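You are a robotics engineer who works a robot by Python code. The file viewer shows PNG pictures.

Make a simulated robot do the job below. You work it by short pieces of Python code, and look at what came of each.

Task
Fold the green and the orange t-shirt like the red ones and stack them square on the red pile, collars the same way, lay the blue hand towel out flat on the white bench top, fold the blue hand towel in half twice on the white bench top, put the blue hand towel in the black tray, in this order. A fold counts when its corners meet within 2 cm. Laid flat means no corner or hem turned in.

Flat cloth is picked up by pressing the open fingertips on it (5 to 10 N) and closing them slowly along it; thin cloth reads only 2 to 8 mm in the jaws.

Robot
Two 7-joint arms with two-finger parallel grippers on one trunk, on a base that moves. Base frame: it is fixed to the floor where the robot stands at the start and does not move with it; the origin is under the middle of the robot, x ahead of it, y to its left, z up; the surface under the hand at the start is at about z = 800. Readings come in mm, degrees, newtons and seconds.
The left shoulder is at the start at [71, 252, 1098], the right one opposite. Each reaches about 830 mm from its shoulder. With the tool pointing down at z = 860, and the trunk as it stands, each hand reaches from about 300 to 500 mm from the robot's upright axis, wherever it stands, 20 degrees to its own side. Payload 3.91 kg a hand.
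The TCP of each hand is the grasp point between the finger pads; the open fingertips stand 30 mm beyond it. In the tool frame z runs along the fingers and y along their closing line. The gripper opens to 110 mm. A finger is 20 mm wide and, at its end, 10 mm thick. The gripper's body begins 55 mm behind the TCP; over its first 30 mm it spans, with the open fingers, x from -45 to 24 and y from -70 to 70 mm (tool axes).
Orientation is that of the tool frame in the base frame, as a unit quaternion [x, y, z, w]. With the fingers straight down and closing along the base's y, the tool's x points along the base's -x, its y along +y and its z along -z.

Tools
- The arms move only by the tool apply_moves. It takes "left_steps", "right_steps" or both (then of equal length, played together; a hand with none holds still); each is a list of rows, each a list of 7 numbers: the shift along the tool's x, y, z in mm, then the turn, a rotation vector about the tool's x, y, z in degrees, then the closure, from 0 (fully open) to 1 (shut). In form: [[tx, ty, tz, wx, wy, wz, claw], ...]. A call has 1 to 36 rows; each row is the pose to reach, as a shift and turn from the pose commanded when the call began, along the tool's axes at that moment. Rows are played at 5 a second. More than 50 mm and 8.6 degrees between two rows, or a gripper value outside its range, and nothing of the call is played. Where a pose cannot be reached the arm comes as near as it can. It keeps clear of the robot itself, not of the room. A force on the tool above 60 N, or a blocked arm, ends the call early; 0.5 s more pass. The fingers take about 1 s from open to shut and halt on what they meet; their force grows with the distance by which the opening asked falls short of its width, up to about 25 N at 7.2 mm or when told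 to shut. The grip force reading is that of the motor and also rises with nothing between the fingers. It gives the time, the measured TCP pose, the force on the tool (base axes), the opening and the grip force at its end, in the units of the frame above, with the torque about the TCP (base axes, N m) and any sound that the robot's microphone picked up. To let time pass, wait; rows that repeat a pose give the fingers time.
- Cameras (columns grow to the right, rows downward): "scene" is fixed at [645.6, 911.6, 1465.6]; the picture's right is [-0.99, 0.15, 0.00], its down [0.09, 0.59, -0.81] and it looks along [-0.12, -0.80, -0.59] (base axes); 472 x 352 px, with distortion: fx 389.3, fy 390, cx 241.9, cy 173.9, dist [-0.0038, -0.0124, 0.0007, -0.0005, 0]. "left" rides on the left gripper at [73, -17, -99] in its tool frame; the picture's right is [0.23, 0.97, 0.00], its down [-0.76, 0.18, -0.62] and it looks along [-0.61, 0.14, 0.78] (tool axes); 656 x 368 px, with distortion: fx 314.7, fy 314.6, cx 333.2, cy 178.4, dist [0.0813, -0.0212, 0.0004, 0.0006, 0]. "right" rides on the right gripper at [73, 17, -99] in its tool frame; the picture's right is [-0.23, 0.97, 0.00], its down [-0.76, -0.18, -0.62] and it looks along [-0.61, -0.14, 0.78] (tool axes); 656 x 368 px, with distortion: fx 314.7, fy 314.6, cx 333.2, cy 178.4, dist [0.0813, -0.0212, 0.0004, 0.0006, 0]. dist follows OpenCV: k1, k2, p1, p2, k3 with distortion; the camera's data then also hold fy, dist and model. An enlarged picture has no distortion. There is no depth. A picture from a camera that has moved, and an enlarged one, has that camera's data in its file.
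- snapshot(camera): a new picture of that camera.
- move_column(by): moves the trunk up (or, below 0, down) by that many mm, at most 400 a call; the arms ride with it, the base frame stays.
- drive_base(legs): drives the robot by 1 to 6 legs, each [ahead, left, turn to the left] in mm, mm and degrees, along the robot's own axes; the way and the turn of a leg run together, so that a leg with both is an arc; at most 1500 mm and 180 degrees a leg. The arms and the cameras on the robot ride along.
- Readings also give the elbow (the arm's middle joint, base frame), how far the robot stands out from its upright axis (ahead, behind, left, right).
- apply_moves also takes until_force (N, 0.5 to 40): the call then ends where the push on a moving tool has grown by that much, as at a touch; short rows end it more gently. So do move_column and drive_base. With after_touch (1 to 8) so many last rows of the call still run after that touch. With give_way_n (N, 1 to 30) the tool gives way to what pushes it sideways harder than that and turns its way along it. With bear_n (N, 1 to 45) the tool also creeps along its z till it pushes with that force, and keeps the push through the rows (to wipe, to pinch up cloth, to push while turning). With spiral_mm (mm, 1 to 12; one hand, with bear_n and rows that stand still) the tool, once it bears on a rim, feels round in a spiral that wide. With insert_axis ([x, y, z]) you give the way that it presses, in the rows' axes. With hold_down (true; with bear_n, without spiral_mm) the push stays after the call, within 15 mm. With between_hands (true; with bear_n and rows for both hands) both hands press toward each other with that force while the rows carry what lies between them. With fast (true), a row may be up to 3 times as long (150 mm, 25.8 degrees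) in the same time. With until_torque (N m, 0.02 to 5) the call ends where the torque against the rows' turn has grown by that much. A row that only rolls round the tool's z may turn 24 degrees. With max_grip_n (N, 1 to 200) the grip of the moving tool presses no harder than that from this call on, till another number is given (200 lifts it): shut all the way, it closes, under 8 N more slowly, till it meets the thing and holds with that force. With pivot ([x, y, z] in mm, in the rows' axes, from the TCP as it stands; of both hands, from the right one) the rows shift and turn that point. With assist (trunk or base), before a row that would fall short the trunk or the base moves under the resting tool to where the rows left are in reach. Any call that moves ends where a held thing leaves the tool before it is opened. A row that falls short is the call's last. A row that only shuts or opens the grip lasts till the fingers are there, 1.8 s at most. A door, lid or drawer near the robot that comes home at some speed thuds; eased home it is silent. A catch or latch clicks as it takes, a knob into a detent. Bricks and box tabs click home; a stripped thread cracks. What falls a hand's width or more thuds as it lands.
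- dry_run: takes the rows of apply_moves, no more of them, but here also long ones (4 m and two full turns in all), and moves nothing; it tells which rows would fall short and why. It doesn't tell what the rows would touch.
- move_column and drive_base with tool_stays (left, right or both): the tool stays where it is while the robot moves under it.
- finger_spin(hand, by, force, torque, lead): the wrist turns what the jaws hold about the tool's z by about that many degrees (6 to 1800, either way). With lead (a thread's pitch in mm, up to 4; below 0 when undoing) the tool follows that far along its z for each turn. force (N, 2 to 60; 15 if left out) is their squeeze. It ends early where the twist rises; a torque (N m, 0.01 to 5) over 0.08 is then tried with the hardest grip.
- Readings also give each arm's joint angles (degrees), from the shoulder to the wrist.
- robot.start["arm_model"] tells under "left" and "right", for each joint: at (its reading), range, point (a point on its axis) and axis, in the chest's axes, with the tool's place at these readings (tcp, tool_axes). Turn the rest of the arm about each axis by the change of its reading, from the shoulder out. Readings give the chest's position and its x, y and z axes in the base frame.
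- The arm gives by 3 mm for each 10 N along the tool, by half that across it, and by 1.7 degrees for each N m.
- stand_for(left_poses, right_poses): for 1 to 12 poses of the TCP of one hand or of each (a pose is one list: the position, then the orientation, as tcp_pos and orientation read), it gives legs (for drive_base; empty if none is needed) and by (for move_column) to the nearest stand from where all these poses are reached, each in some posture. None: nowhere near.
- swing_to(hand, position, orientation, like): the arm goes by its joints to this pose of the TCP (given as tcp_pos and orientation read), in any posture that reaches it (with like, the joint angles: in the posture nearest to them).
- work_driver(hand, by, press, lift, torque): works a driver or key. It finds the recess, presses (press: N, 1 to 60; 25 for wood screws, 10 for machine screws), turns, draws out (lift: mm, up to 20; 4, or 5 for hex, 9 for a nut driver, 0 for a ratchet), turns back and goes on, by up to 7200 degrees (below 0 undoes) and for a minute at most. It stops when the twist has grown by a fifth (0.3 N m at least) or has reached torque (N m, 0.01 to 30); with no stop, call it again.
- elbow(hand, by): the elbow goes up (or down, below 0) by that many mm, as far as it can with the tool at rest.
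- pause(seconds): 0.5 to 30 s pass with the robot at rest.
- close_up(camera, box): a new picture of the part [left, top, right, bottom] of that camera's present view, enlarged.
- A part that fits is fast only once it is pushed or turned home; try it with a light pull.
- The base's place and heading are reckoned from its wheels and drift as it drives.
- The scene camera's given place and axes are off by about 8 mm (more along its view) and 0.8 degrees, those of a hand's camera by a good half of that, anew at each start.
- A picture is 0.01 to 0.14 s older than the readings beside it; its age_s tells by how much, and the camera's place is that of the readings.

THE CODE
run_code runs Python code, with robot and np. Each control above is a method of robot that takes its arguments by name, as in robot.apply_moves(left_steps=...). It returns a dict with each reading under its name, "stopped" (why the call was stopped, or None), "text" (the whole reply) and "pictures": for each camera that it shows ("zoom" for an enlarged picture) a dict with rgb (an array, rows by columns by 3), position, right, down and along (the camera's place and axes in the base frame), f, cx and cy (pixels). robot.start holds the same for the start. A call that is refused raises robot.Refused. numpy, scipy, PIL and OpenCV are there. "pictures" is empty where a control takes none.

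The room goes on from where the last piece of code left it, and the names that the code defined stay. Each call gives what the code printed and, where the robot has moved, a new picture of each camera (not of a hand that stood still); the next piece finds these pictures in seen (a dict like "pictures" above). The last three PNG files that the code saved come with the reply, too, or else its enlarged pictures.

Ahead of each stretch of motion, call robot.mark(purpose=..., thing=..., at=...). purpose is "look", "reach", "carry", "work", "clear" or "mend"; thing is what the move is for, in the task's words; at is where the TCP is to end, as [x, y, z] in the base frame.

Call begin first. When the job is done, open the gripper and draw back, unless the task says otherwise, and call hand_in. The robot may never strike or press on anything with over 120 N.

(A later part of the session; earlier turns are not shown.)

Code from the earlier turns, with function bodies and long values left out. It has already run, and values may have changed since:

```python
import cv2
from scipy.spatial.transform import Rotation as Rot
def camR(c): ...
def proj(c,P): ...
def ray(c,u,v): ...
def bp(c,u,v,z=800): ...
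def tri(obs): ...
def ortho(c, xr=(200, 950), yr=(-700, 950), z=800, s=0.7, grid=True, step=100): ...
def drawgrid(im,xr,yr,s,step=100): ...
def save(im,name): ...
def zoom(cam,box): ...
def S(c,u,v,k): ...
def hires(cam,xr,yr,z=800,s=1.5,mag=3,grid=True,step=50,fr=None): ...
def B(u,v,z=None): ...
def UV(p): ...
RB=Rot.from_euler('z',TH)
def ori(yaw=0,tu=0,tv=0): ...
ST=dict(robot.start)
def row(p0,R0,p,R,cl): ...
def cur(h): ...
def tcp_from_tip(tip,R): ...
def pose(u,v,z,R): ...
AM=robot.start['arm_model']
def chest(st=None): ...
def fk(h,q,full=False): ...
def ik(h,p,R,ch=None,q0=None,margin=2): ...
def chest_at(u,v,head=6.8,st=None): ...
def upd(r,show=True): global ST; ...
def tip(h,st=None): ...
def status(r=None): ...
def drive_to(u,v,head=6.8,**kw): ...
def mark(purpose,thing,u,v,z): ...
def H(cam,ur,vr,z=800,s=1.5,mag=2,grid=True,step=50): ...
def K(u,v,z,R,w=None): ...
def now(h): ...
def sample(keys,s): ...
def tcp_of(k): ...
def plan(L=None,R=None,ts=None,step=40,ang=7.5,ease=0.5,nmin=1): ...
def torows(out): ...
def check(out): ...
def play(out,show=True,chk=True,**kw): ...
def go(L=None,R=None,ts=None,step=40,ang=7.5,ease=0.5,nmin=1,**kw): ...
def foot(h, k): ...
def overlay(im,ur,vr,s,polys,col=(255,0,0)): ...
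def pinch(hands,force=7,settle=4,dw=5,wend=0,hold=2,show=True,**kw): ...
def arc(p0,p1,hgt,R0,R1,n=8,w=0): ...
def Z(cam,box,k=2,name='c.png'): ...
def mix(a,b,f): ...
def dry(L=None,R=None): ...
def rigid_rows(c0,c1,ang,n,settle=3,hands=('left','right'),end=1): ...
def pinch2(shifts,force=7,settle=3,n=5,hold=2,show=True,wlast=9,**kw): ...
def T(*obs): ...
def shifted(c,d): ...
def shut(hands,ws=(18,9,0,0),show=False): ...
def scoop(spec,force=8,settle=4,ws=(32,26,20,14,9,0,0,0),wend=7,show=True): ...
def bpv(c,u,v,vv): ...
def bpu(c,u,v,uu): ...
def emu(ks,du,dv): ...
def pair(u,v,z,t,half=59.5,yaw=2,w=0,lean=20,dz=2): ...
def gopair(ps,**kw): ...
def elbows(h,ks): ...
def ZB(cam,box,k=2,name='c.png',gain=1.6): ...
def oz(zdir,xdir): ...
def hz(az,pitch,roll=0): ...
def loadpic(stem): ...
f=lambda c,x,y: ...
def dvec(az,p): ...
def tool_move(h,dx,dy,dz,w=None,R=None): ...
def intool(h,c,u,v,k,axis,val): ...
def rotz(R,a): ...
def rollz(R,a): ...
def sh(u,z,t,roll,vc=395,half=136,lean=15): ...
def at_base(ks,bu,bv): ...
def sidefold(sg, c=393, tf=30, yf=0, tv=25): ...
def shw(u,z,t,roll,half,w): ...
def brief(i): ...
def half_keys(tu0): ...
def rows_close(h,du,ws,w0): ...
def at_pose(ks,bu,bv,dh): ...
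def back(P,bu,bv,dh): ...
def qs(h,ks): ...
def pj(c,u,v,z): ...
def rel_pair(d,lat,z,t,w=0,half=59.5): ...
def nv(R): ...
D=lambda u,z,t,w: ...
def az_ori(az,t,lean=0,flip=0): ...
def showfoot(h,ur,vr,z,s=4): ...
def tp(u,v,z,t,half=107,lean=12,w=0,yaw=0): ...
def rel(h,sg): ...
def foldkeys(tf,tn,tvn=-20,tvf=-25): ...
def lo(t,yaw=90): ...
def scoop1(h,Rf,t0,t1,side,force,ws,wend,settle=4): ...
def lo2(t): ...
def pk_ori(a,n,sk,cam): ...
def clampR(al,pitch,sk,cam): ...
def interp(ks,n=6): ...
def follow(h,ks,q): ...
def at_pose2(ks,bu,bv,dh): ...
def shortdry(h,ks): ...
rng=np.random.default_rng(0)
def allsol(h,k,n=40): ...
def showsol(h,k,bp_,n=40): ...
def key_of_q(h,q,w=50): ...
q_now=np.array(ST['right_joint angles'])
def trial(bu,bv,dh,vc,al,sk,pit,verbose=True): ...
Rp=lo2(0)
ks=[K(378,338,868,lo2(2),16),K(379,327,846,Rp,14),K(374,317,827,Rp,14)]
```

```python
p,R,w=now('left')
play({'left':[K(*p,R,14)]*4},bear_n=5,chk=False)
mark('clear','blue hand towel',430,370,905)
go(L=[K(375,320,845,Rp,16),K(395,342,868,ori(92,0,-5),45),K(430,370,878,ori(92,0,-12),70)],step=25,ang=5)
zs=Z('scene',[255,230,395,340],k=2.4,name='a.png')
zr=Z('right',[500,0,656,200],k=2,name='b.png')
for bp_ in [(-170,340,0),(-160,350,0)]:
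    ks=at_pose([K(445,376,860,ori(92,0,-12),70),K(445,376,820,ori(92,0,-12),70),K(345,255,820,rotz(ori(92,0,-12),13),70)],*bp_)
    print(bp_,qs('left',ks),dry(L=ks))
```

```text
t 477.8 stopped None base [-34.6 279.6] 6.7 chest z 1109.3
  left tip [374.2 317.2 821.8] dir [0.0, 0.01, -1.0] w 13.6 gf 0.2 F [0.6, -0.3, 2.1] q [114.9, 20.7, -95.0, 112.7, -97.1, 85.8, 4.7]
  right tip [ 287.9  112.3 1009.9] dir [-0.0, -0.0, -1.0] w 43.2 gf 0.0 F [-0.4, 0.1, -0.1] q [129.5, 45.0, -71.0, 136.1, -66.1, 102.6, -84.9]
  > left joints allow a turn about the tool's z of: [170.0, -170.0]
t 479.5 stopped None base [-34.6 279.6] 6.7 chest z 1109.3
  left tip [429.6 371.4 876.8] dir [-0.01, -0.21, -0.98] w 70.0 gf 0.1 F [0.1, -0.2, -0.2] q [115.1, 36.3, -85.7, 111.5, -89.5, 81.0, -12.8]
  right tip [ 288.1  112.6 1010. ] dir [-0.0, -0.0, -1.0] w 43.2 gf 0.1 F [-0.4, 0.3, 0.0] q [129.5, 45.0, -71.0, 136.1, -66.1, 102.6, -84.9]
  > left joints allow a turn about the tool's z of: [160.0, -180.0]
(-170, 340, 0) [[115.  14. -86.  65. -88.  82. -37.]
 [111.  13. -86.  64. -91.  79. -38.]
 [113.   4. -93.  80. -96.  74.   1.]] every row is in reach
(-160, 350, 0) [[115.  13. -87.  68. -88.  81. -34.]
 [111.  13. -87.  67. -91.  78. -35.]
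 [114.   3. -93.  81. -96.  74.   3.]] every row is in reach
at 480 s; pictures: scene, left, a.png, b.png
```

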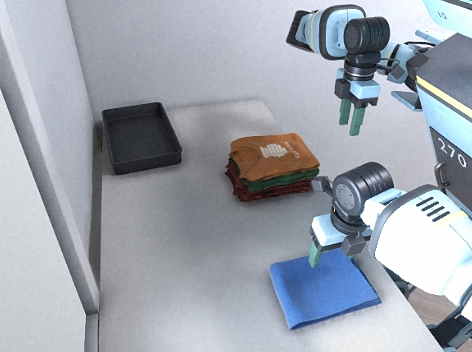

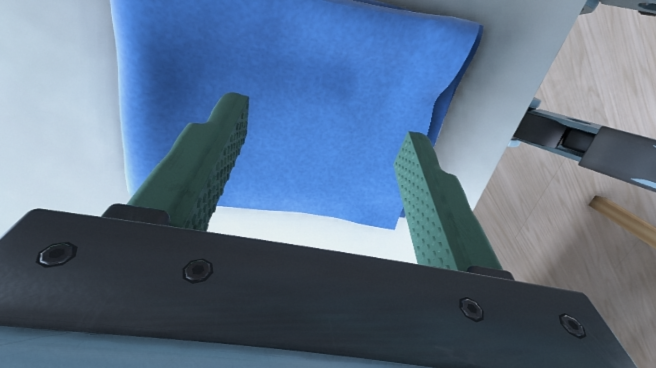

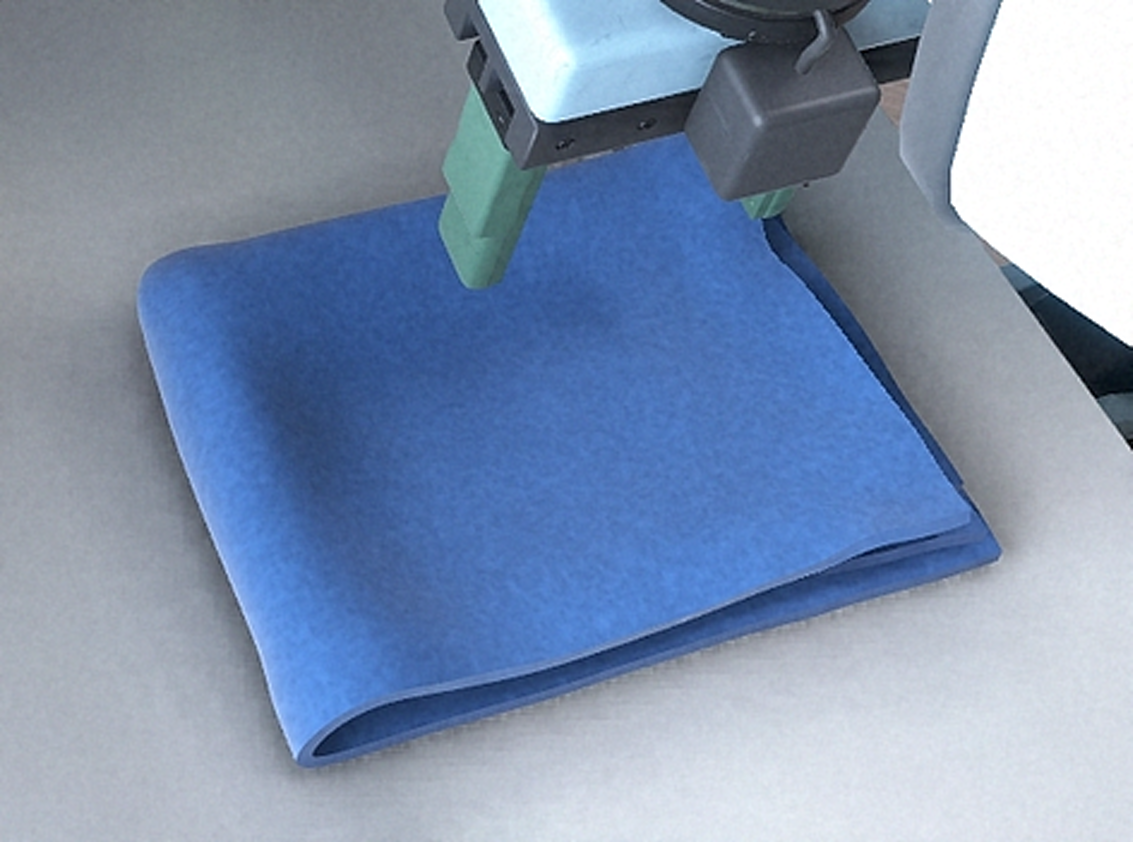

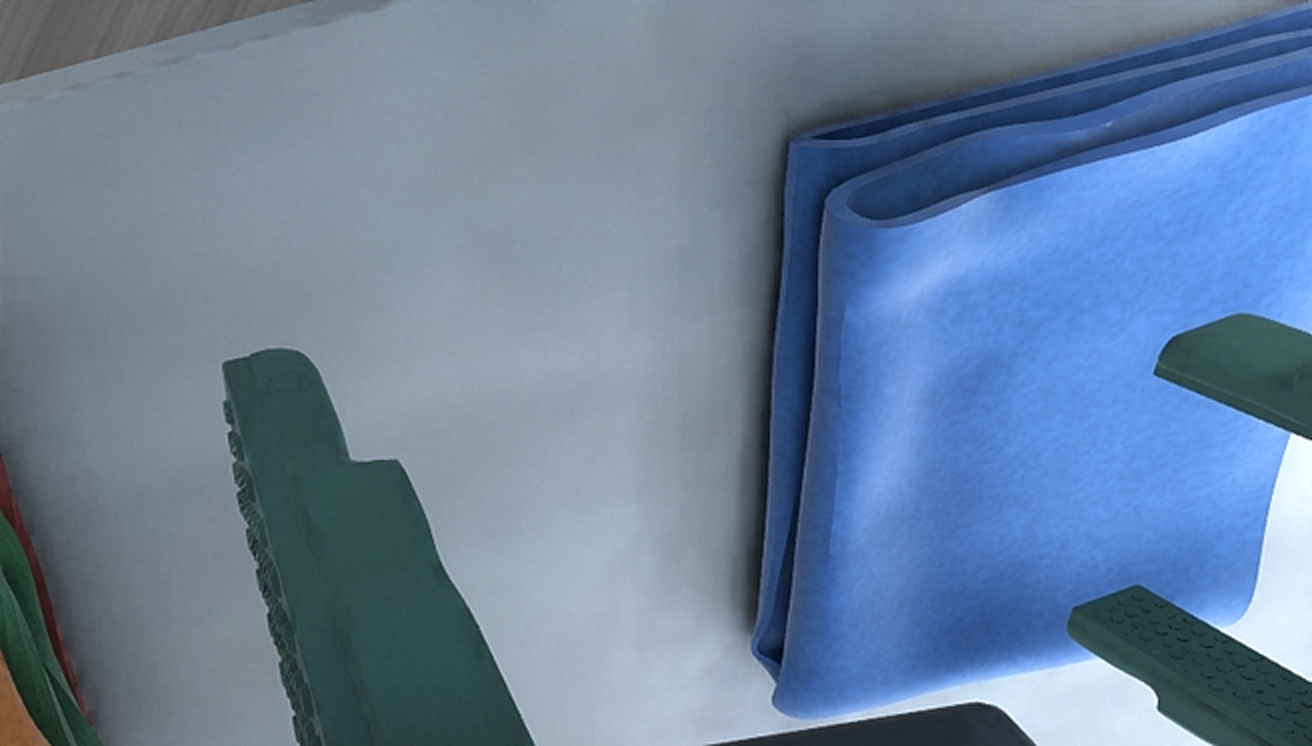

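```python
zl=ZB('left',[430,0,520,70],k=1.6,name='a.png',gain=1.5)
zr=ZB('right',[540,15,630,75],k=1.6,name='b.png',gain=1.5)
im=H('left',(320,580),(280,470),z=815,s=3,mag=2,step=25); save(im,'c.png')
```

```text
at 480 s; pictures: a.png, b.png, c.png
```

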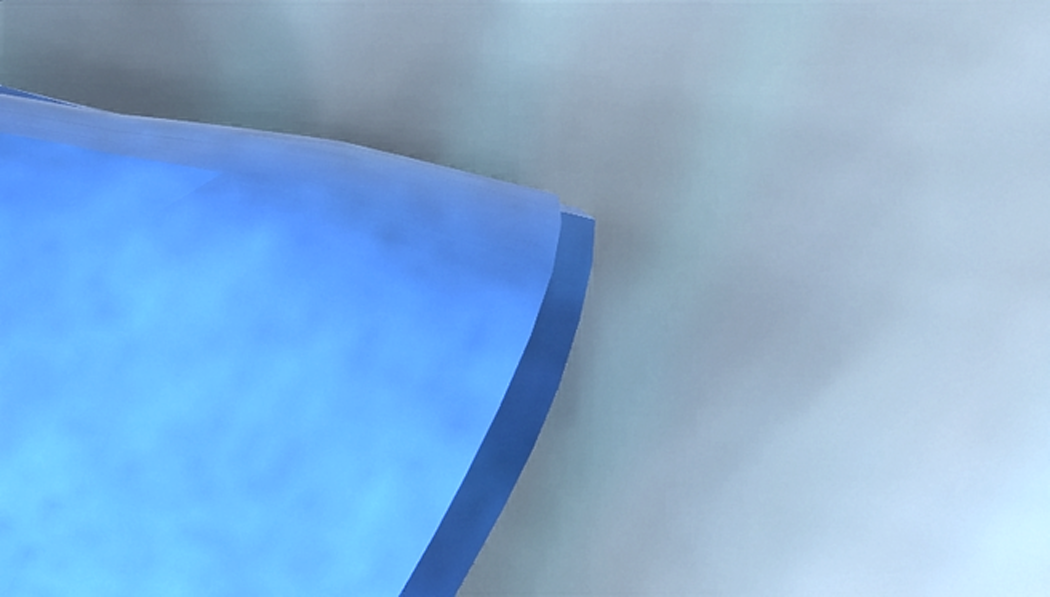

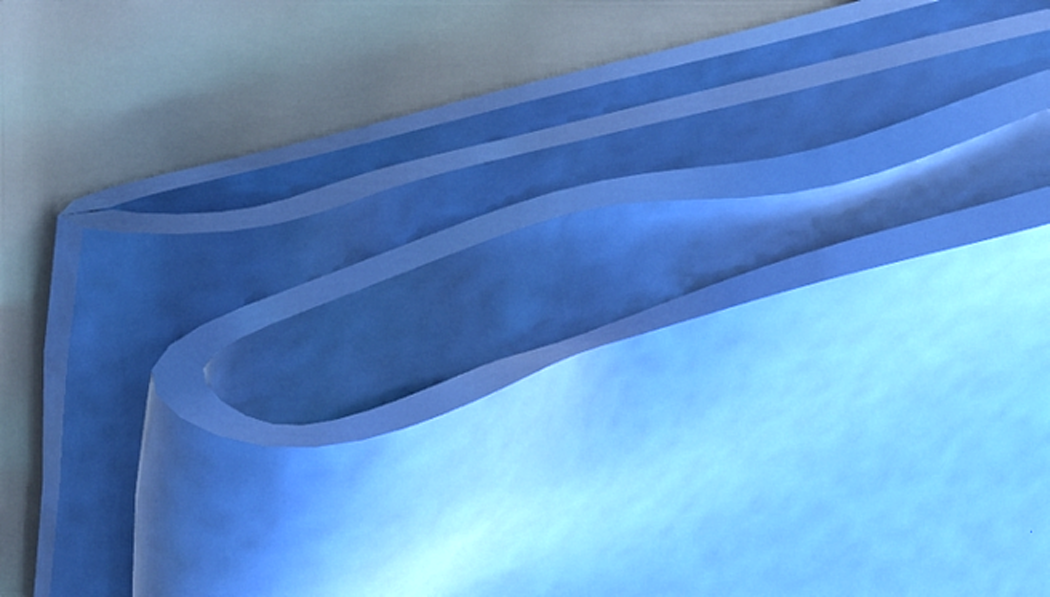

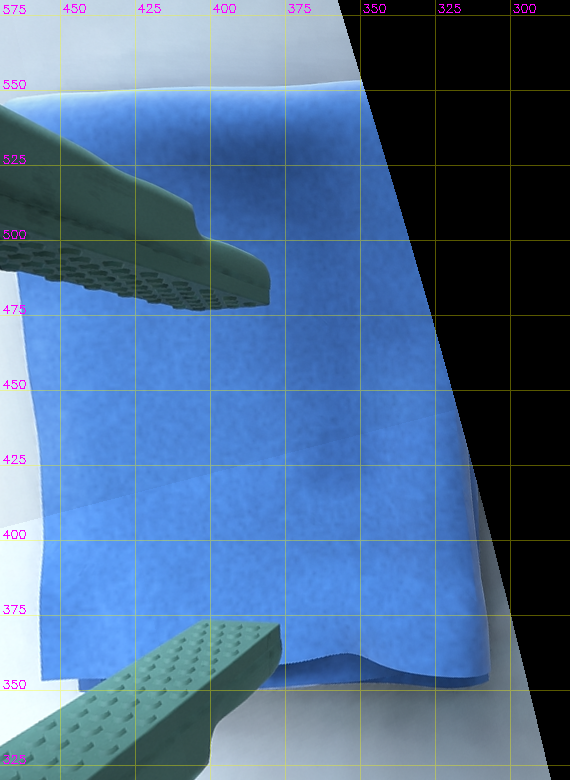

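```python
lo_,e1=T((zl,595,219,1.6),(zr,60,214,1.6)); up_,e2=T((zl,556,195,1.6),(zr,152,378,1.6))
print(lo_,e1,up_,e2,np.linalg.norm((lo_-up_)[:2]),np.linalg.norm(lo_-up_))
zs=Z('scene',[355,280,395,315],k=2,name='a.png')
zl=Z('left',[350,190,440,245],k=1.6,name='b.png')
```

```text
[348.5 303.1 800.7] [3.5, 3.5] [359.9 304.6 818.3] [3.0, 3.0] 11.578570037797705 21.106277695006924
at 480 s; pictures: a.png, b.png
```

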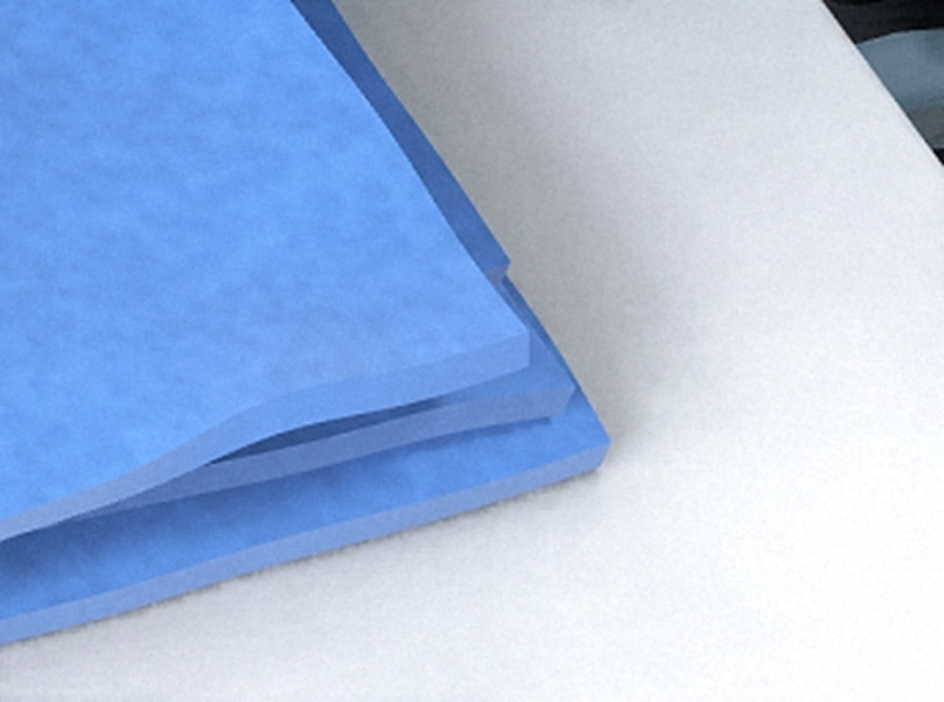

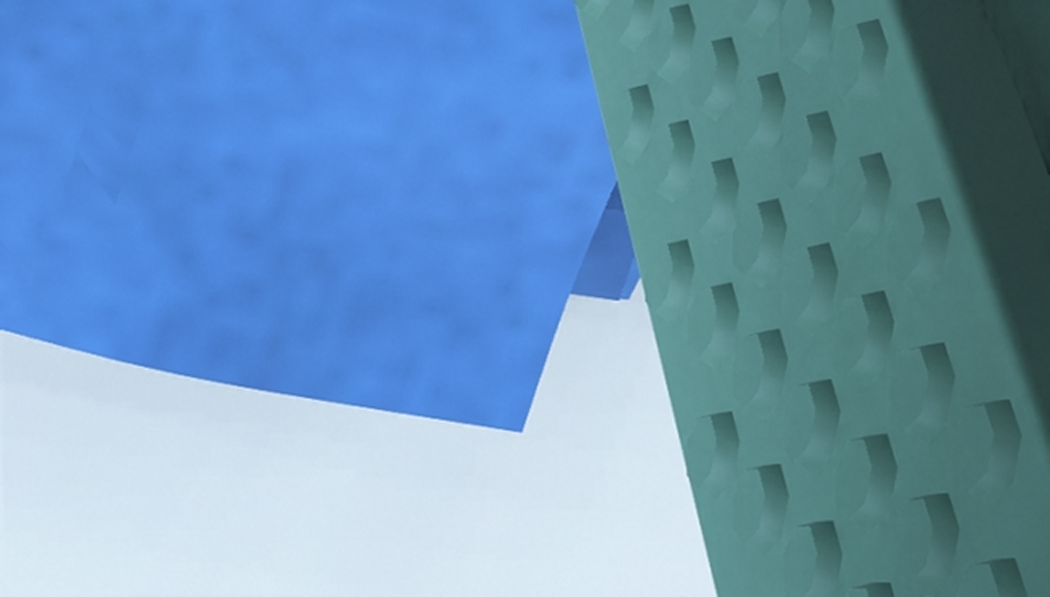

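```python
mark('reach','blue hand towel',445,376,851)
r=drive_to(-168,345,6.8,tool_stays='left')
```

```text
leg [-133.4   65.3    0.1]
t 483.5 stopped None base [-167.   348.1] 6.7 chest z 1109.3
  left tip [428.  370.6 877.2] dir [-0.01, -0.21, -0.98] w 70.0 gf 0.0 F [0.2, 0.0, -0.1] q [115.8, 14.5, -84.5, 70.3, -87.9, 83.0, -32.4]
  right tip [ 153.5  178.3 1009.7] dir [-0.0, -0.0, -1.0] w 43.2 gf 0.0 F [-0.1, 0.1, -0.3] q [129.5, 45.0, -71.0, 136.1, -66.1, 102.6, -84.9]
at 483 s; pictures: scene, right
```

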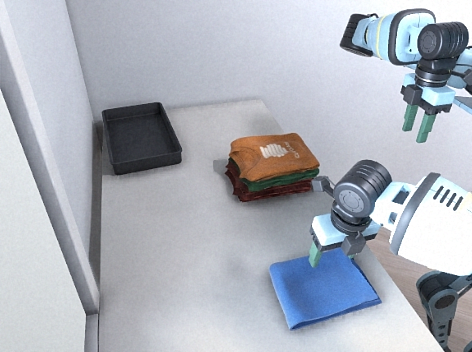

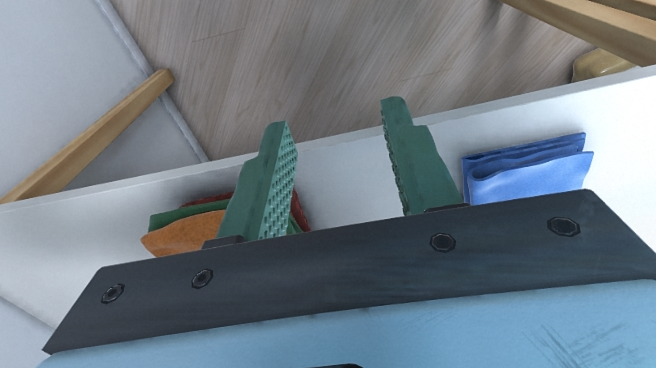

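```python
zr=ZB('right',[445,110,610,215],k=2,name='a.png',gain=1.2)
im=H('right',(260,480),(130,480),z=803,s=3,mag=3,step=25); save(im,'b.png')
im=H('left',(260,580),(230,480),z=803,s=3,mag=2,step=25); save(im,'c.png')
```

```text
at 483 s; pictures: a.png, b.png, c.png
```

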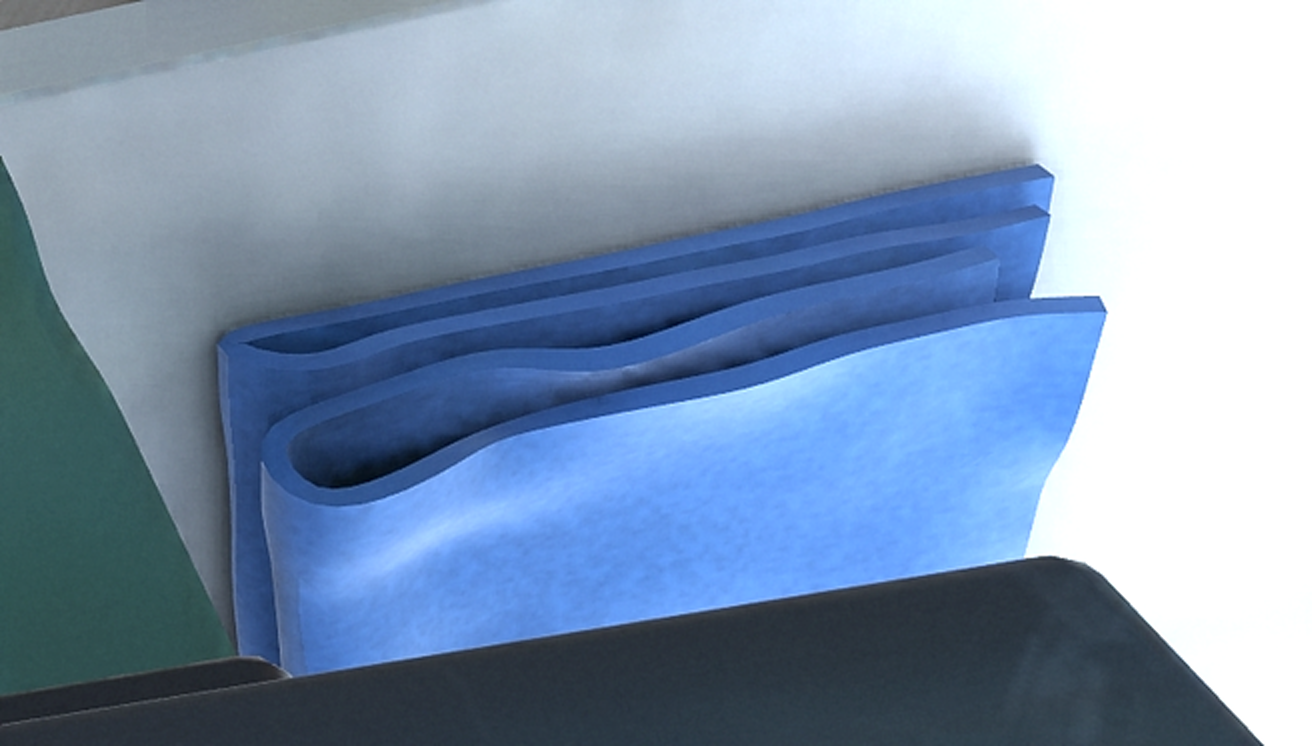

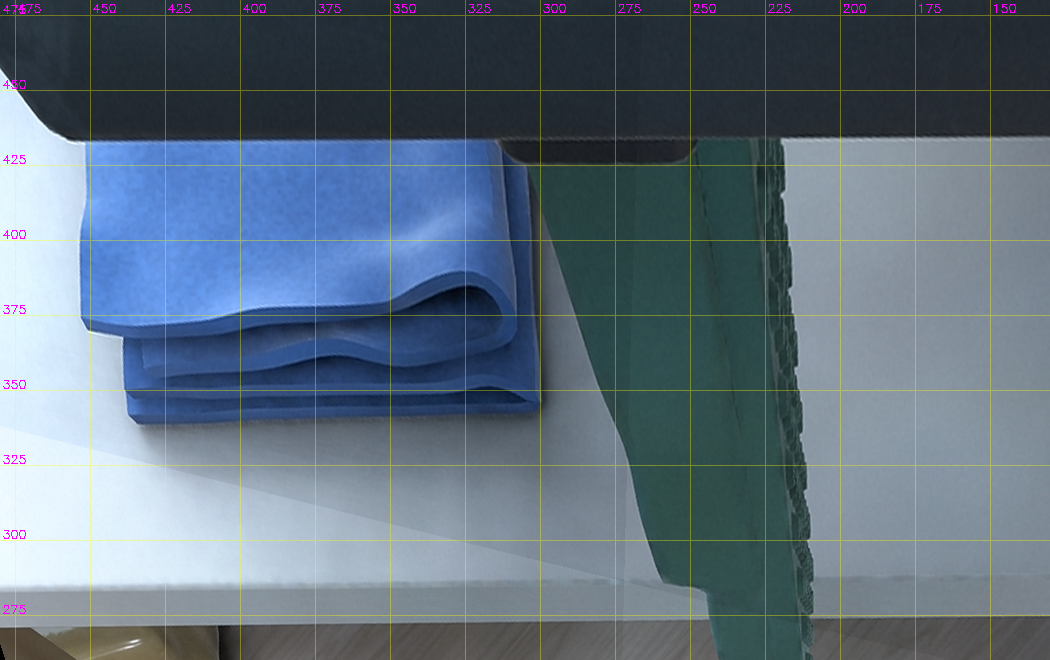

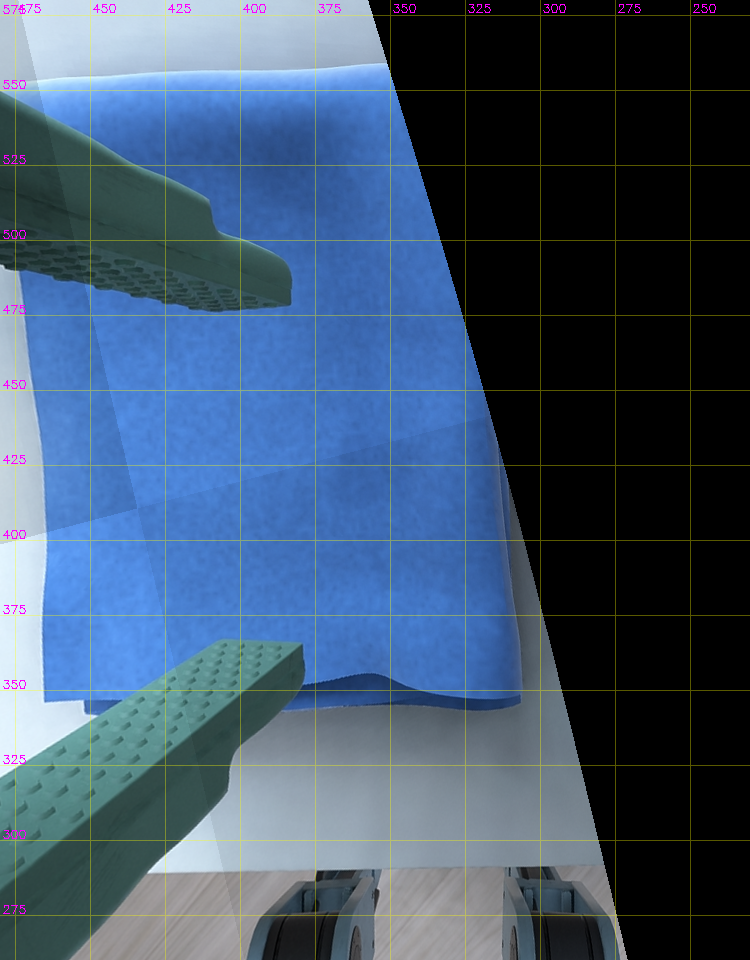

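```python
al,sk,pit=15,22,8
az=al+sk; dvec=np.array([np.cos(np.radians(az)),np.sin(np.radians(az)),0])
Rc=clampR(al,pit,sk,1); pc=np.array([278,240,807.])
zc_=RB.inv().apply(Rc.apply([0,0,1]))
pre=K(*(pc-62*dvec+[0,0,3]),Rc,64)
cp,cR=chest(); J=fk('right',ST['right_joint angles'],True)[2]; sh=UV(cp+cR@J[1])
p0,R0,w0=now('right')
zd=lambda R: RB.inv().apply(R.apply([0,0,1]))
w_a=p0-220*zd(R0)-sh; w_b=pre[0]-220*zc_-sh
print(sh,w_a,np.linalg.norm(w_a),w_b,np.linalg.norm(w_b))
ax=np.cross(w_a,w_b); an=np.arctan2(np.linalg.norm(ax),w_a@w_b); ax/=np.linalg.norm(ax)
dR=(R0.inv()*Rc).as_rotvec(); print(np.degrees(np.linalg.norm(dR)))
def swingkeys(pw=0.8,n=8):
    out=[]
    for i in range(1,n+1):
        f=i/n; R=R0*Rot.from_rotvec(dR*f**pw)
        r_=np.linalg.norm(w_a)*(1-f)+np.linalg.norm(w_b)*f+8*np.sin(np.pi*f)
        wv=Rot.from_rotvec(ax*an*f).apply(w_a/np.linalg.norm(w_a))*r_
        out.append(K(*(sh+wv+220*zd(R)),R,43+21*f))
    return out
for pw in (1.0,1.3):
    ks=swingkeys(pw); print(np.array([k[0] for k in ks]).round().tolist()); print(dry(R=ks+[K(*pc,Rc,64)]))
    Q,E,W=follow('right',ks+[K(*pc,Rc,64)],np.array(ST['right_joint angles'])); print(np.c_[Q.round(),E.round(),W].astype(int))
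```

```text
[ -98.8   95.8 1099.4] [252.3  83.3 130.3] 295.93655063843056 [ 153.5  -25.  -261. ] 303.79633579145485
96.86069989174413
[[199.0, 209.0, 963.0], [237.0, 233.0, 919.0], [265.0, 249.0, 879.0], [282.0, 257.0, 847.0], [286.0, 256.0, 823.0], [278.0, 246.0, 808.0], [259.0, 228.0, 804.0], [228.0, 203.0, 810.0]]
every row is in reach
[[ 120   47  -73  135  -82   92  -85    0  150 -126 1110]
 [ 111   49  -76  135  -98   81  -83    0  141 -134 1071]
 [ 101   51  -76  134 -113   69  -79    0  123 -144 1032]
 [  89   53  -74  134 -129   57  -74    0   95 -153  991]
 [  75   56  -70  134 -146   45  -66    0   56 -163  956]
 [  53   56  -57  134 -164   35  -60    0   -4 -166  915]
 [  21   46  -30  134 -164   25  -74    0 -111 -134  857]
 [   2   40  -18  134 -163   10  -80    0 -194 -110  854]
 [  16   33  -25  128 -163   16  -82    0 -143  -75  815]]
[[190.0, 192.0, 960.0], [222.0, 211.0, 910.0], [247.0, 228.0, 865.0], [263.0, 241.0, 828.0], [270.0, 247.0, 803.0], [267.0, 243.0, 791.0], [253.0, 229.0, 794.0], [228.0, 203.0, 810.0]]
every row is in reach
[[ 123   47  -77  135  -79   95  -87    0  148 -128 1121]
 [ 117   49  -81  135  -93   83  -87    0  140 -137 1090]
 [ 108   52  -83  134 -107   71  -84    0  126 -146 1054]
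 [  96   54  -82  134 -123   60  -78    0  102 -156 1013]
 [  79   56  -75  134 -141   49  -72    0   63 -165  968]
 [  59   58  -64  134 -160   37  -62    0    8 -172  931]
 [  22   48  -33  134 -164   26  -74    0 -103 -142  864]
 [   2   40  -18  134 -164   10  -80    0 -194 -111  855]
 [  16   33  -25  128 -164   16  -81    0 -142  -76  816]]
at 483 s; pictures: scene
```

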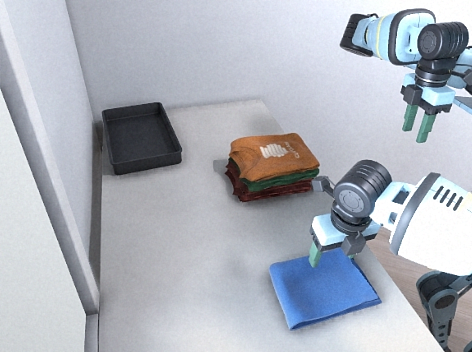

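```python
pit=5
Rc=clampR(al,pit,sk,1); zc_=zd(Rc); pre=K(*(pc-58*dvec+[0,0,2]),Rc,64)
w_b=pre[0]-220*zc_-sh
ax=np.cross(w_a,w_b); an=np.arctan2(np.linalg.norm(ax),w_a@w_b); ax/=np.linalg.norm(ax)
dR=(R0.inv()*Rc).as_rotvec()
def hand_pts(k):
    p,R,w=k; pts=[]
    for sx in (-10,10):
        for sy in (-1,1):
            pts+= [[sx,sy*(w/2+10),0],[sx,sy*(w/2+22),-60]]
    for x in (-45,24):
        for y in (-70,70): pts+=[[x,y,-85],[x,y,-115]]
    for x in (50,100):
        for y in (-15,50): pts+=[[x,y,-110],[x,y,-150]]
    return p+RB.inv().apply(R.apply(np.array(pts,float)))
def clr_bench(k,ue=289,zt=803):
    P=hand_pts(k); du=np.maximum(ue-P[:,0],0); dz=np.maximum(P[:,2]-zt,0); return np.hypot(du,dz).min()
def swingkeys(g,n=10,bul=8):
    out=[]
    for i in range(1,n+1):
        f=i/n; R=R0*Rot.from_rotvec(dR*g(f))
        r_=np.linalg.norm(w_a)*(1-f)+np.linalg.norm(w_b)*f+bul*np.sin(np.pi*f)
        wv=Rot.from_rotvec(ax*an*f).apply(w_a/np.linalg.norm(w_a))*r_
        out.append(K(*(sh+wv+220*zd(R)),R,43+21*f))
    return out
for e_ in (1.5,2.0):
    ks=swingkeys(lambda f:1-(1-f)**e_,bul=0); print(np.array([k[0] for k in ks]).round().tolist(),[round(clr_bench(k)) for k in ks]); print(dry(R=ks+[K(*pc,Rc,64)]))
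    Q,E,W=follow('right',ks+[K(*pc,Rc,64)],np.array(ST['right_joint angles'])); print(np.c_[Q.round(),E.round(),W].astype(int))
print(clr_bench(K(*pc,Rc,64)),clr_bench(K(*pc,Rc,12)))
```

```text
[[198.0, 217.0, 974.0], [237.0, 247.0, 945.0], [270.0, 267.0, 922.0], [295.0, 277.0, 903.0], [309.0, 278.0, 886.0], [314.0, 271.0, 871.0], [308.0, 258.0, 856.0], [291.0, 241.0, 841.0], [266.0, 222.0, 826.0], [232.0, 205.0, 809.0]] [186, 139, 103, 74, 52, 33, 15, 0, 21, 55]
every row is in reach
[[ 122   46  -73  136  -82   91  -83    0  151 -124 1118]
 [ 116   48  -76  135  -96   78  -79    0  145 -131 1088]
 [ 108   49  -77  135 -111   67  -74    0  135 -138 1055]
 [  98   51  -76  135 -127   57  -68    0  118 -145 1021]
 [  87   53  -73  134 -143   48  -61    0   93 -152  984]
 [  69   53  -63  134 -157   41  -57    0   52 -153  936]
 [  46   49  -45  133 -164   35  -63    0  -13 -139  878]
 [  27   42  -30  133 -164   26  -73    0  -87 -116  841]
 [  14   39  -23  133 -163   16  -80    0 -146 -104  836]
 [   3   39  -19  132 -164    5  -82    0 -193 -105  850]
 [  15   33  -25  127 -164   12  -83    0 -146  -74  815]]
[[206.0, 229.0, 978.0], [252.0, 264.0, 957.0], [290.0, 284.0, 943.0], [315.0, 289.0, 930.0], [328.0, 284.0, 915.0], [329.0, 271.0, 898.0], [318.0, 255.0, 879.0], [298.0, 237.0, 856.0], [269.0, 220.0, 833.0], [232.0, 205.0, 809.0]] [184, 143, 116, 96, 78, 57, 29, 14, 18, 55]
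every row is in reach
[[ 122   46  -73  136  -84   88  -81    0  151 -124 1118]
 [ 116   48  -76  135 -100   73  -75    0  145 -131 1089]
 [ 111   50  -80  135 -118   59  -66    0  135 -140 1067]
 [  97   51  -75  135 -135   52  -59    0  117 -144 1016]
 [  79   51  -64  134 -151   46  -56    0   84 -145  958]
 [  60   49  -52  134 -162   40  -55    0   35 -140  905]
 [  38   42  -34  133 -163   33  -68    0  -37 -113  846]
 [  24   39  -27  133 -164   24  -74    0  -97 -102  830]
 [  13   38  -22  133 -164   14  -78    0 -149 -100  833]
 [   3   39  -19  132 -164    5  -82    0 -193 -105  850]
 [  15   33  -25  127 -163   12  -84    0 -146  -73  815]]
8.531430234818174 6.342594681254582
at 483 s; pictures: scene
```

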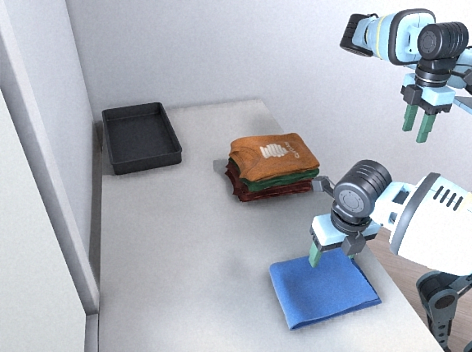

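```python
def swingkeys(yw,ww,e_=1.2,n=10):
    out=[]
    for i in range(1,n+1):
        f=i/n; b=np.sin(np.pi*f)
        R=rotz(R0*Rot.from_rotvec(dR*(1-(1-f)**e_)),yw*b)
        r_=np.linalg.norm(w_a)*(1-f)+np.linalg.norm(w_b)*f
        wv=Rot.from_euler('z',-ww*b,degrees=True).apply(Rot.from_rotvec(ax*an*f).apply(w_a/np.linalg.norm(w_a))*r_)
        out.append(K(*(sh+wv+220*zd(R)),R,43+21*f))
    return out
for yw,ww in ((18,14),(24,8)):
    ks=swingkeys(yw,ww); print(np.array([k[0] for k in ks]).round().tolist(),[round(clr_bench(k)) for k in ks]); print(dry(R=ks+[K(*pc,Rc,64)]))
    Q,E,W=follow('right',ks+[K(*pc,Rc,64)],np.array(ST['right_joint angles'])); print(np.c_[Q.round(),E.round(),W].astype(int))
```

```text
[[195.0, 190.0, 972.0], [223.0, 199.0, 939.0], [239.0, 207.0, 910.0], [247.0, 216.0, 885.0], [251.0, 225.0, 865.0], [253.0, 234.0, 848.0], [254.0, 239.0, 835.0], [253.0, 237.0, 825.0], [247.0, 226.0, 817.0], [232.0, 205.0, 809.0]] [185, 138, 100, 70, 47, 33, 30, 33, 40, 55]
every row is in reach
[[ 119   50  -70  136  -79   94  -93    0  137 -140 1107]
 [ 108   55  -66  135  -89   84 -100    0  113 -159 1065]
 [  94   58  -61  135  -95   73 -106    0   84 -174 1028]
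 [  81   61  -56  135 -100   62 -110    0   53 -183  998]
 [  68   62  -51  134 -105   50 -111    0   24 -188  974]
 [  56   62  -47  134 -112   38 -109    0   -2 -187  950]
 [  43   59  -42  133 -123   27 -103    0  -33 -180  923]
 [  30   55  -36  133 -139   19  -92    0  -73 -166  894]
 [  15   46  -26  133 -149   13  -90    0 -134 -135  860]
 [   3   39  -19  132 -163    5  -83    0 -193 -105  850]
 [  15   33  -25  127 -163   12  -83    0 -146  -73  815]]
[[191.0, 200.0, 972.0], [216.0, 219.0, 939.0], [228.0, 236.0, 910.0], [234.0, 250.0, 885.0], [235.0, 261.0, 865.0], [238.0, 268.0, 848.0], [241.0, 268.0, 835.0], [244.0, 259.0, 825.0], [242.0, 237.0, 817.0], [232.0, 205.0, 809.0]] [186, 140, 103, 75, 56, 45, 42, 41, 44, 55]
every row is in reach
[[ 118   48  -69  136  -80   95  -93    0  145 -131 1103]
 [ 106   50  -65  135  -90   86 -100    0  130 -143 1056]
 [  93   53  -60  135  -96   77 -106    0  106 -153 1012]
 [  80   54  -55  135 -101   66 -111    0   77 -160  976]
 [  69   55  -51  134 -106   55 -113    0   46 -165  949]
 [  57   56  -47  134 -111   43 -112    0   12 -166  925]
 [  44   54  -43  133 -120   32 -109    0  -24 -163  901]
 [  31   52  -36  133 -132   22 -101    0  -70 -154  879]
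 [  17   46  -28  133 -148   13  -91    0 -128 -135  859]
 [   3   39  -19  132 -164    5  -82    0 -193 -105  850]
 [  15   33  -25  127 -163   12  -84    0 -146  -73  815]]
at 483 s; pictures: scene
```

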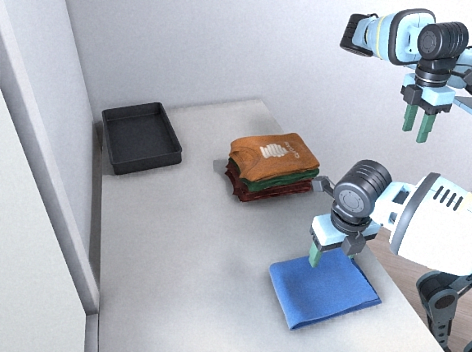

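```python
mark('reach','blue hand towel',457,376,857)
ks=swingkeys(21,12)
pl0,Rl0,_=now('left'); Rl=ori(92,0,-12)
kl=[]
for i in range(1,11):
    f=i/10; g=min(1,f*1.4)
    kl.append(K(pl0[0]+(456-pl0[0])*g,pl0[1]+(376-pl0[1])*g,pl0[2]+(828-pl0[2])*f**1.5,Rl,70-10*g))
r=go(L=kl,R=ks,step=30,ang=6,ease=0.6)
```

```text
t 489.1 stopped None base [-167.1  348.1] 6.7 chest z 1109.6
  left tip [455.7 376.  827.7] dir [0.0, -0.21, -0.98] w 60.0 gf 0.0 F [-0.3, 0.0, 0.5] q [111.9, 11.0, -85.9, 59.8, -90.0, 79.2, -40.2]
  right tip [231.4 204.1 809.2] dir [0.8, 0.6, -0.08] w 65.2 gf 0.0 F [0.0, 0.1, -0.3] q [2.3, 38.2, -18.3, 132.4, -157.6, 5.9, -88.6]
  > left joints allow a turn about the tool's z of: [130.0, -210.0]
  > right joints allow a turn about the tool's z of: [240.0, -90.0]
at 489 s; pictures: scene, right, left
```

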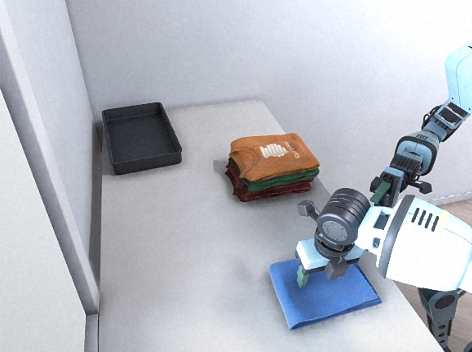

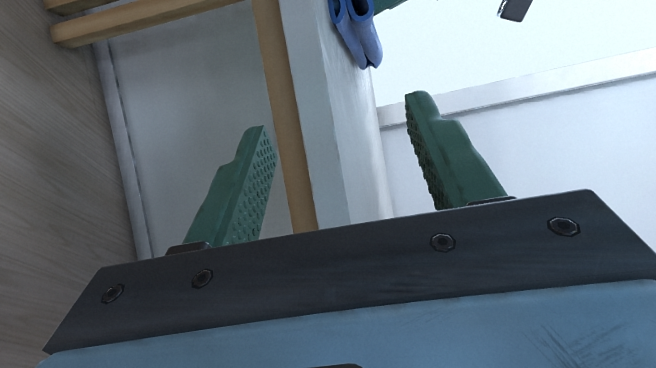

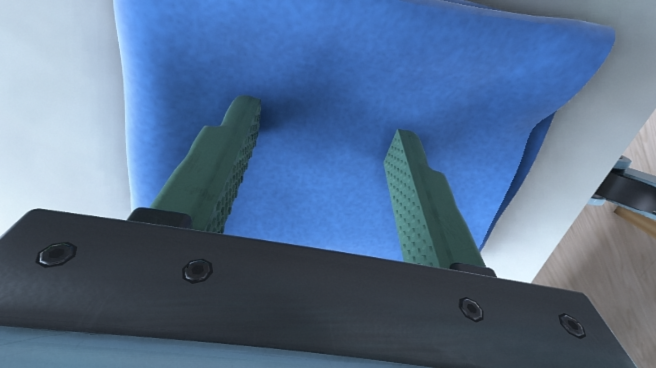

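```python
zs=Z('scene',[255,230,395,340],k=2.4,name='a.png')
zr=ZB('right',[290,0,430,90],k=1.6,name='b.png',gain=1.3)
im=H('left',(260,580),(230,480),z=815,s=3,mag=2,step=25); save(im,'c.png')
```

```text
at 489 s; pictures: a.png, b.png, c.png
```

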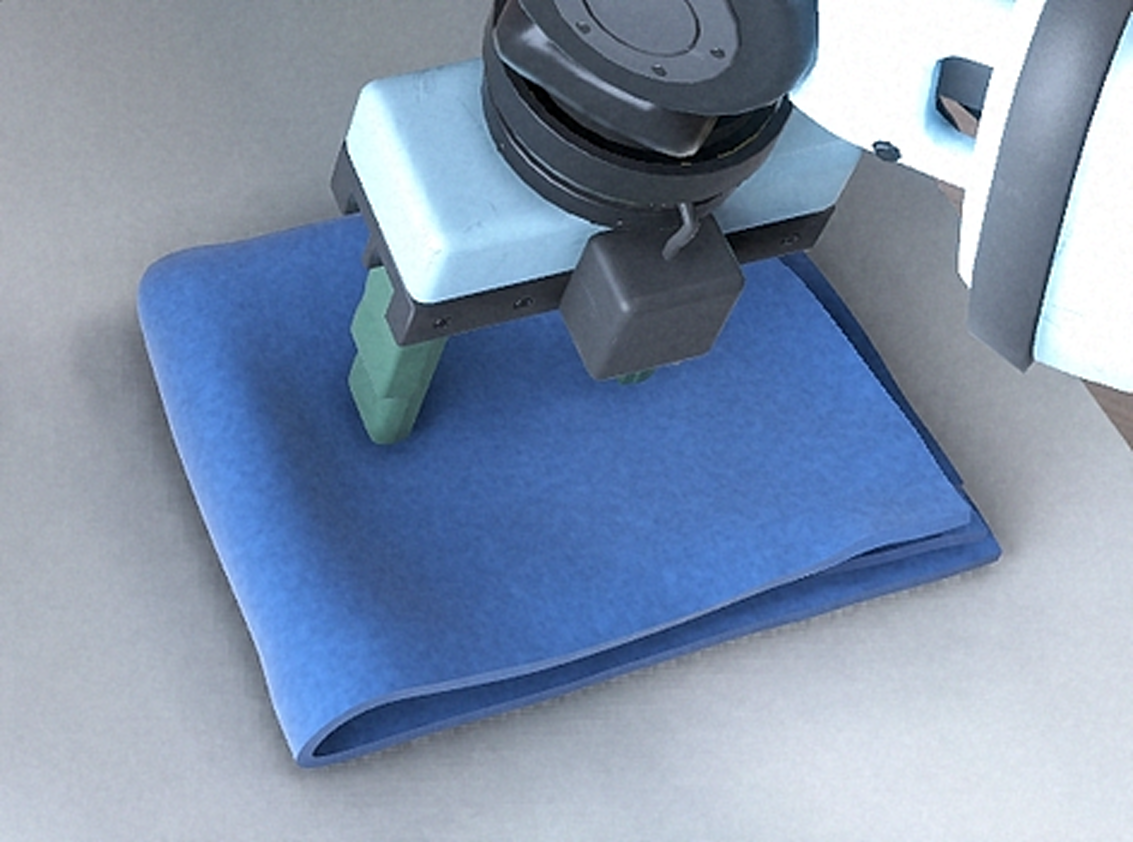

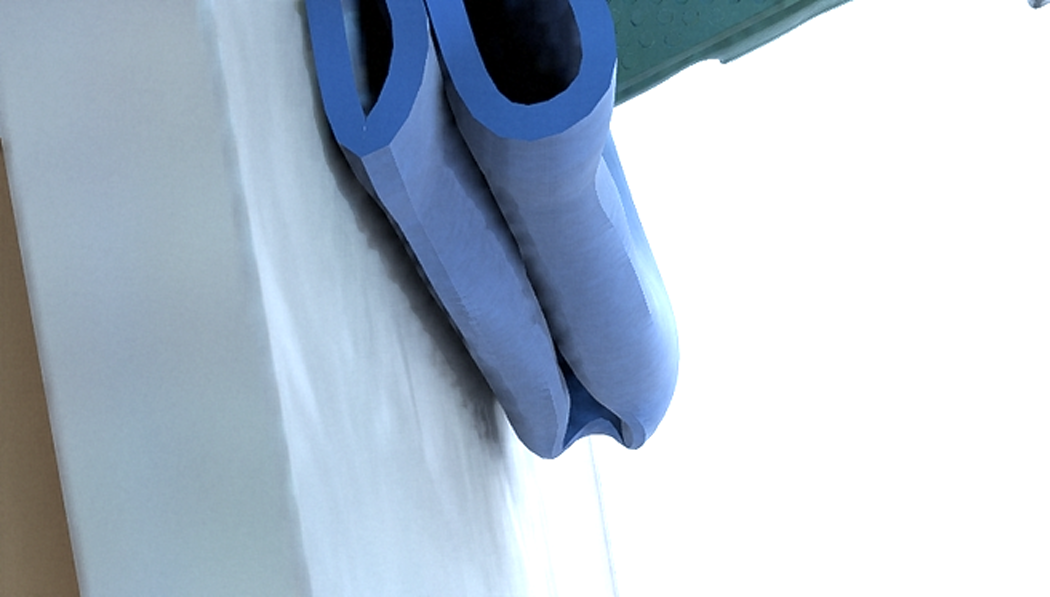

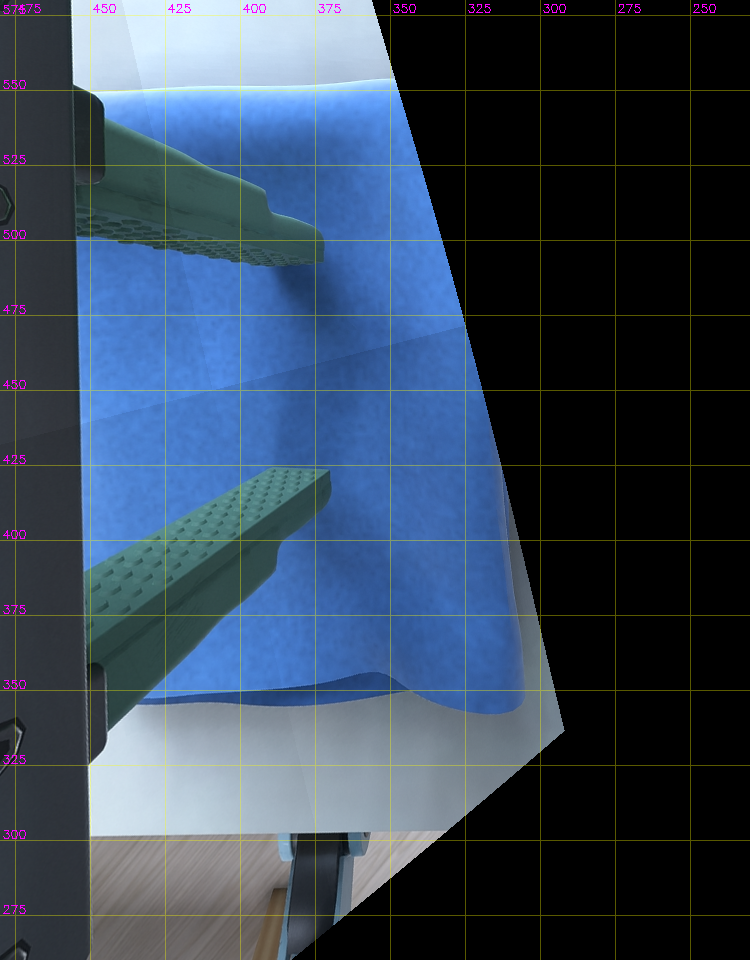

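```python
mark('carry','blue hand towel',350,254,848)
o=rigid_rows(np.array([456,376.]),np.array([350,248.]),13,16,settle=7,hands=('left',),end=1)
r=play(o,bear_n=3.5)
zs=Z('scene',[245,180,385,290],k=2.4,name='a.png')
```

```text
t 494.4 stopped None base [-167.1  348.1] 6.7 chest z 1109.6
  left tip [349.7 246.5 821.5] dir [0.05, -0.2, -0.98] w 60.0 gf 0.0 F [0.6, 0.2, 2.1] q [111.1, 1.9, -89.4, 76.9, -98.4, 76.3, -0.2]
  right tip [231.3 204.2 809.3] dir [0.8, 0.6, -0.08] w 65.2 gf 0.0 F [-0.1, 0.1, -0.2] q [2.3, 38.2, -18.4, 132.4, -157.6, 5.9, -88.6]
  > left joints allow a turn about the tool's z of: [170.0, -190.0]
at 494 s; pictures: scene, left, a.png
```

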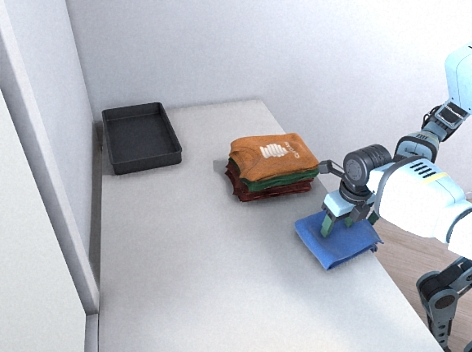

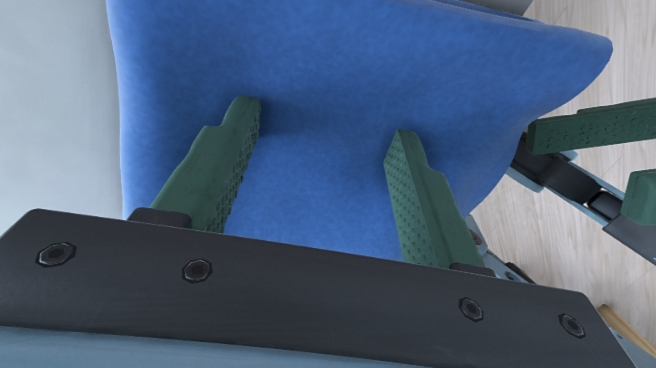

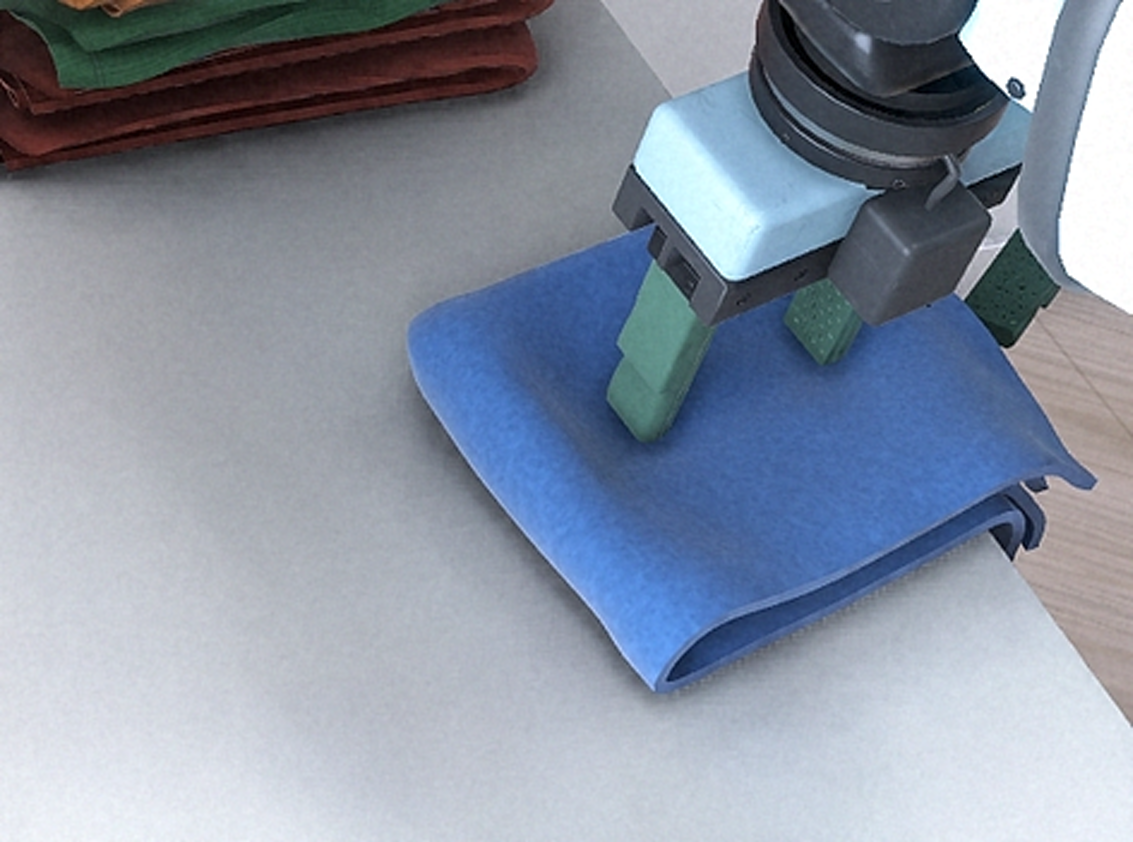

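```python
pr=robot.snapshot(camera='right')['pictures']['right']
im=cv2.convertScaleAbs(cv2.resize(pr['rgb'],None,fx=1.8,fy=1.8,interpolation=cv2.INTER_CUBIC),alpha=1.3)
save(im,'a.png')
zr=ZB('right',[150,0,470,200],k=2,name='b.png',gain=1.5)
zs=Z('scene',[340,210,395,265],k=2,name='c.png')
```

```text
at 495 s; pictures: a.png, b.png, c.png
```

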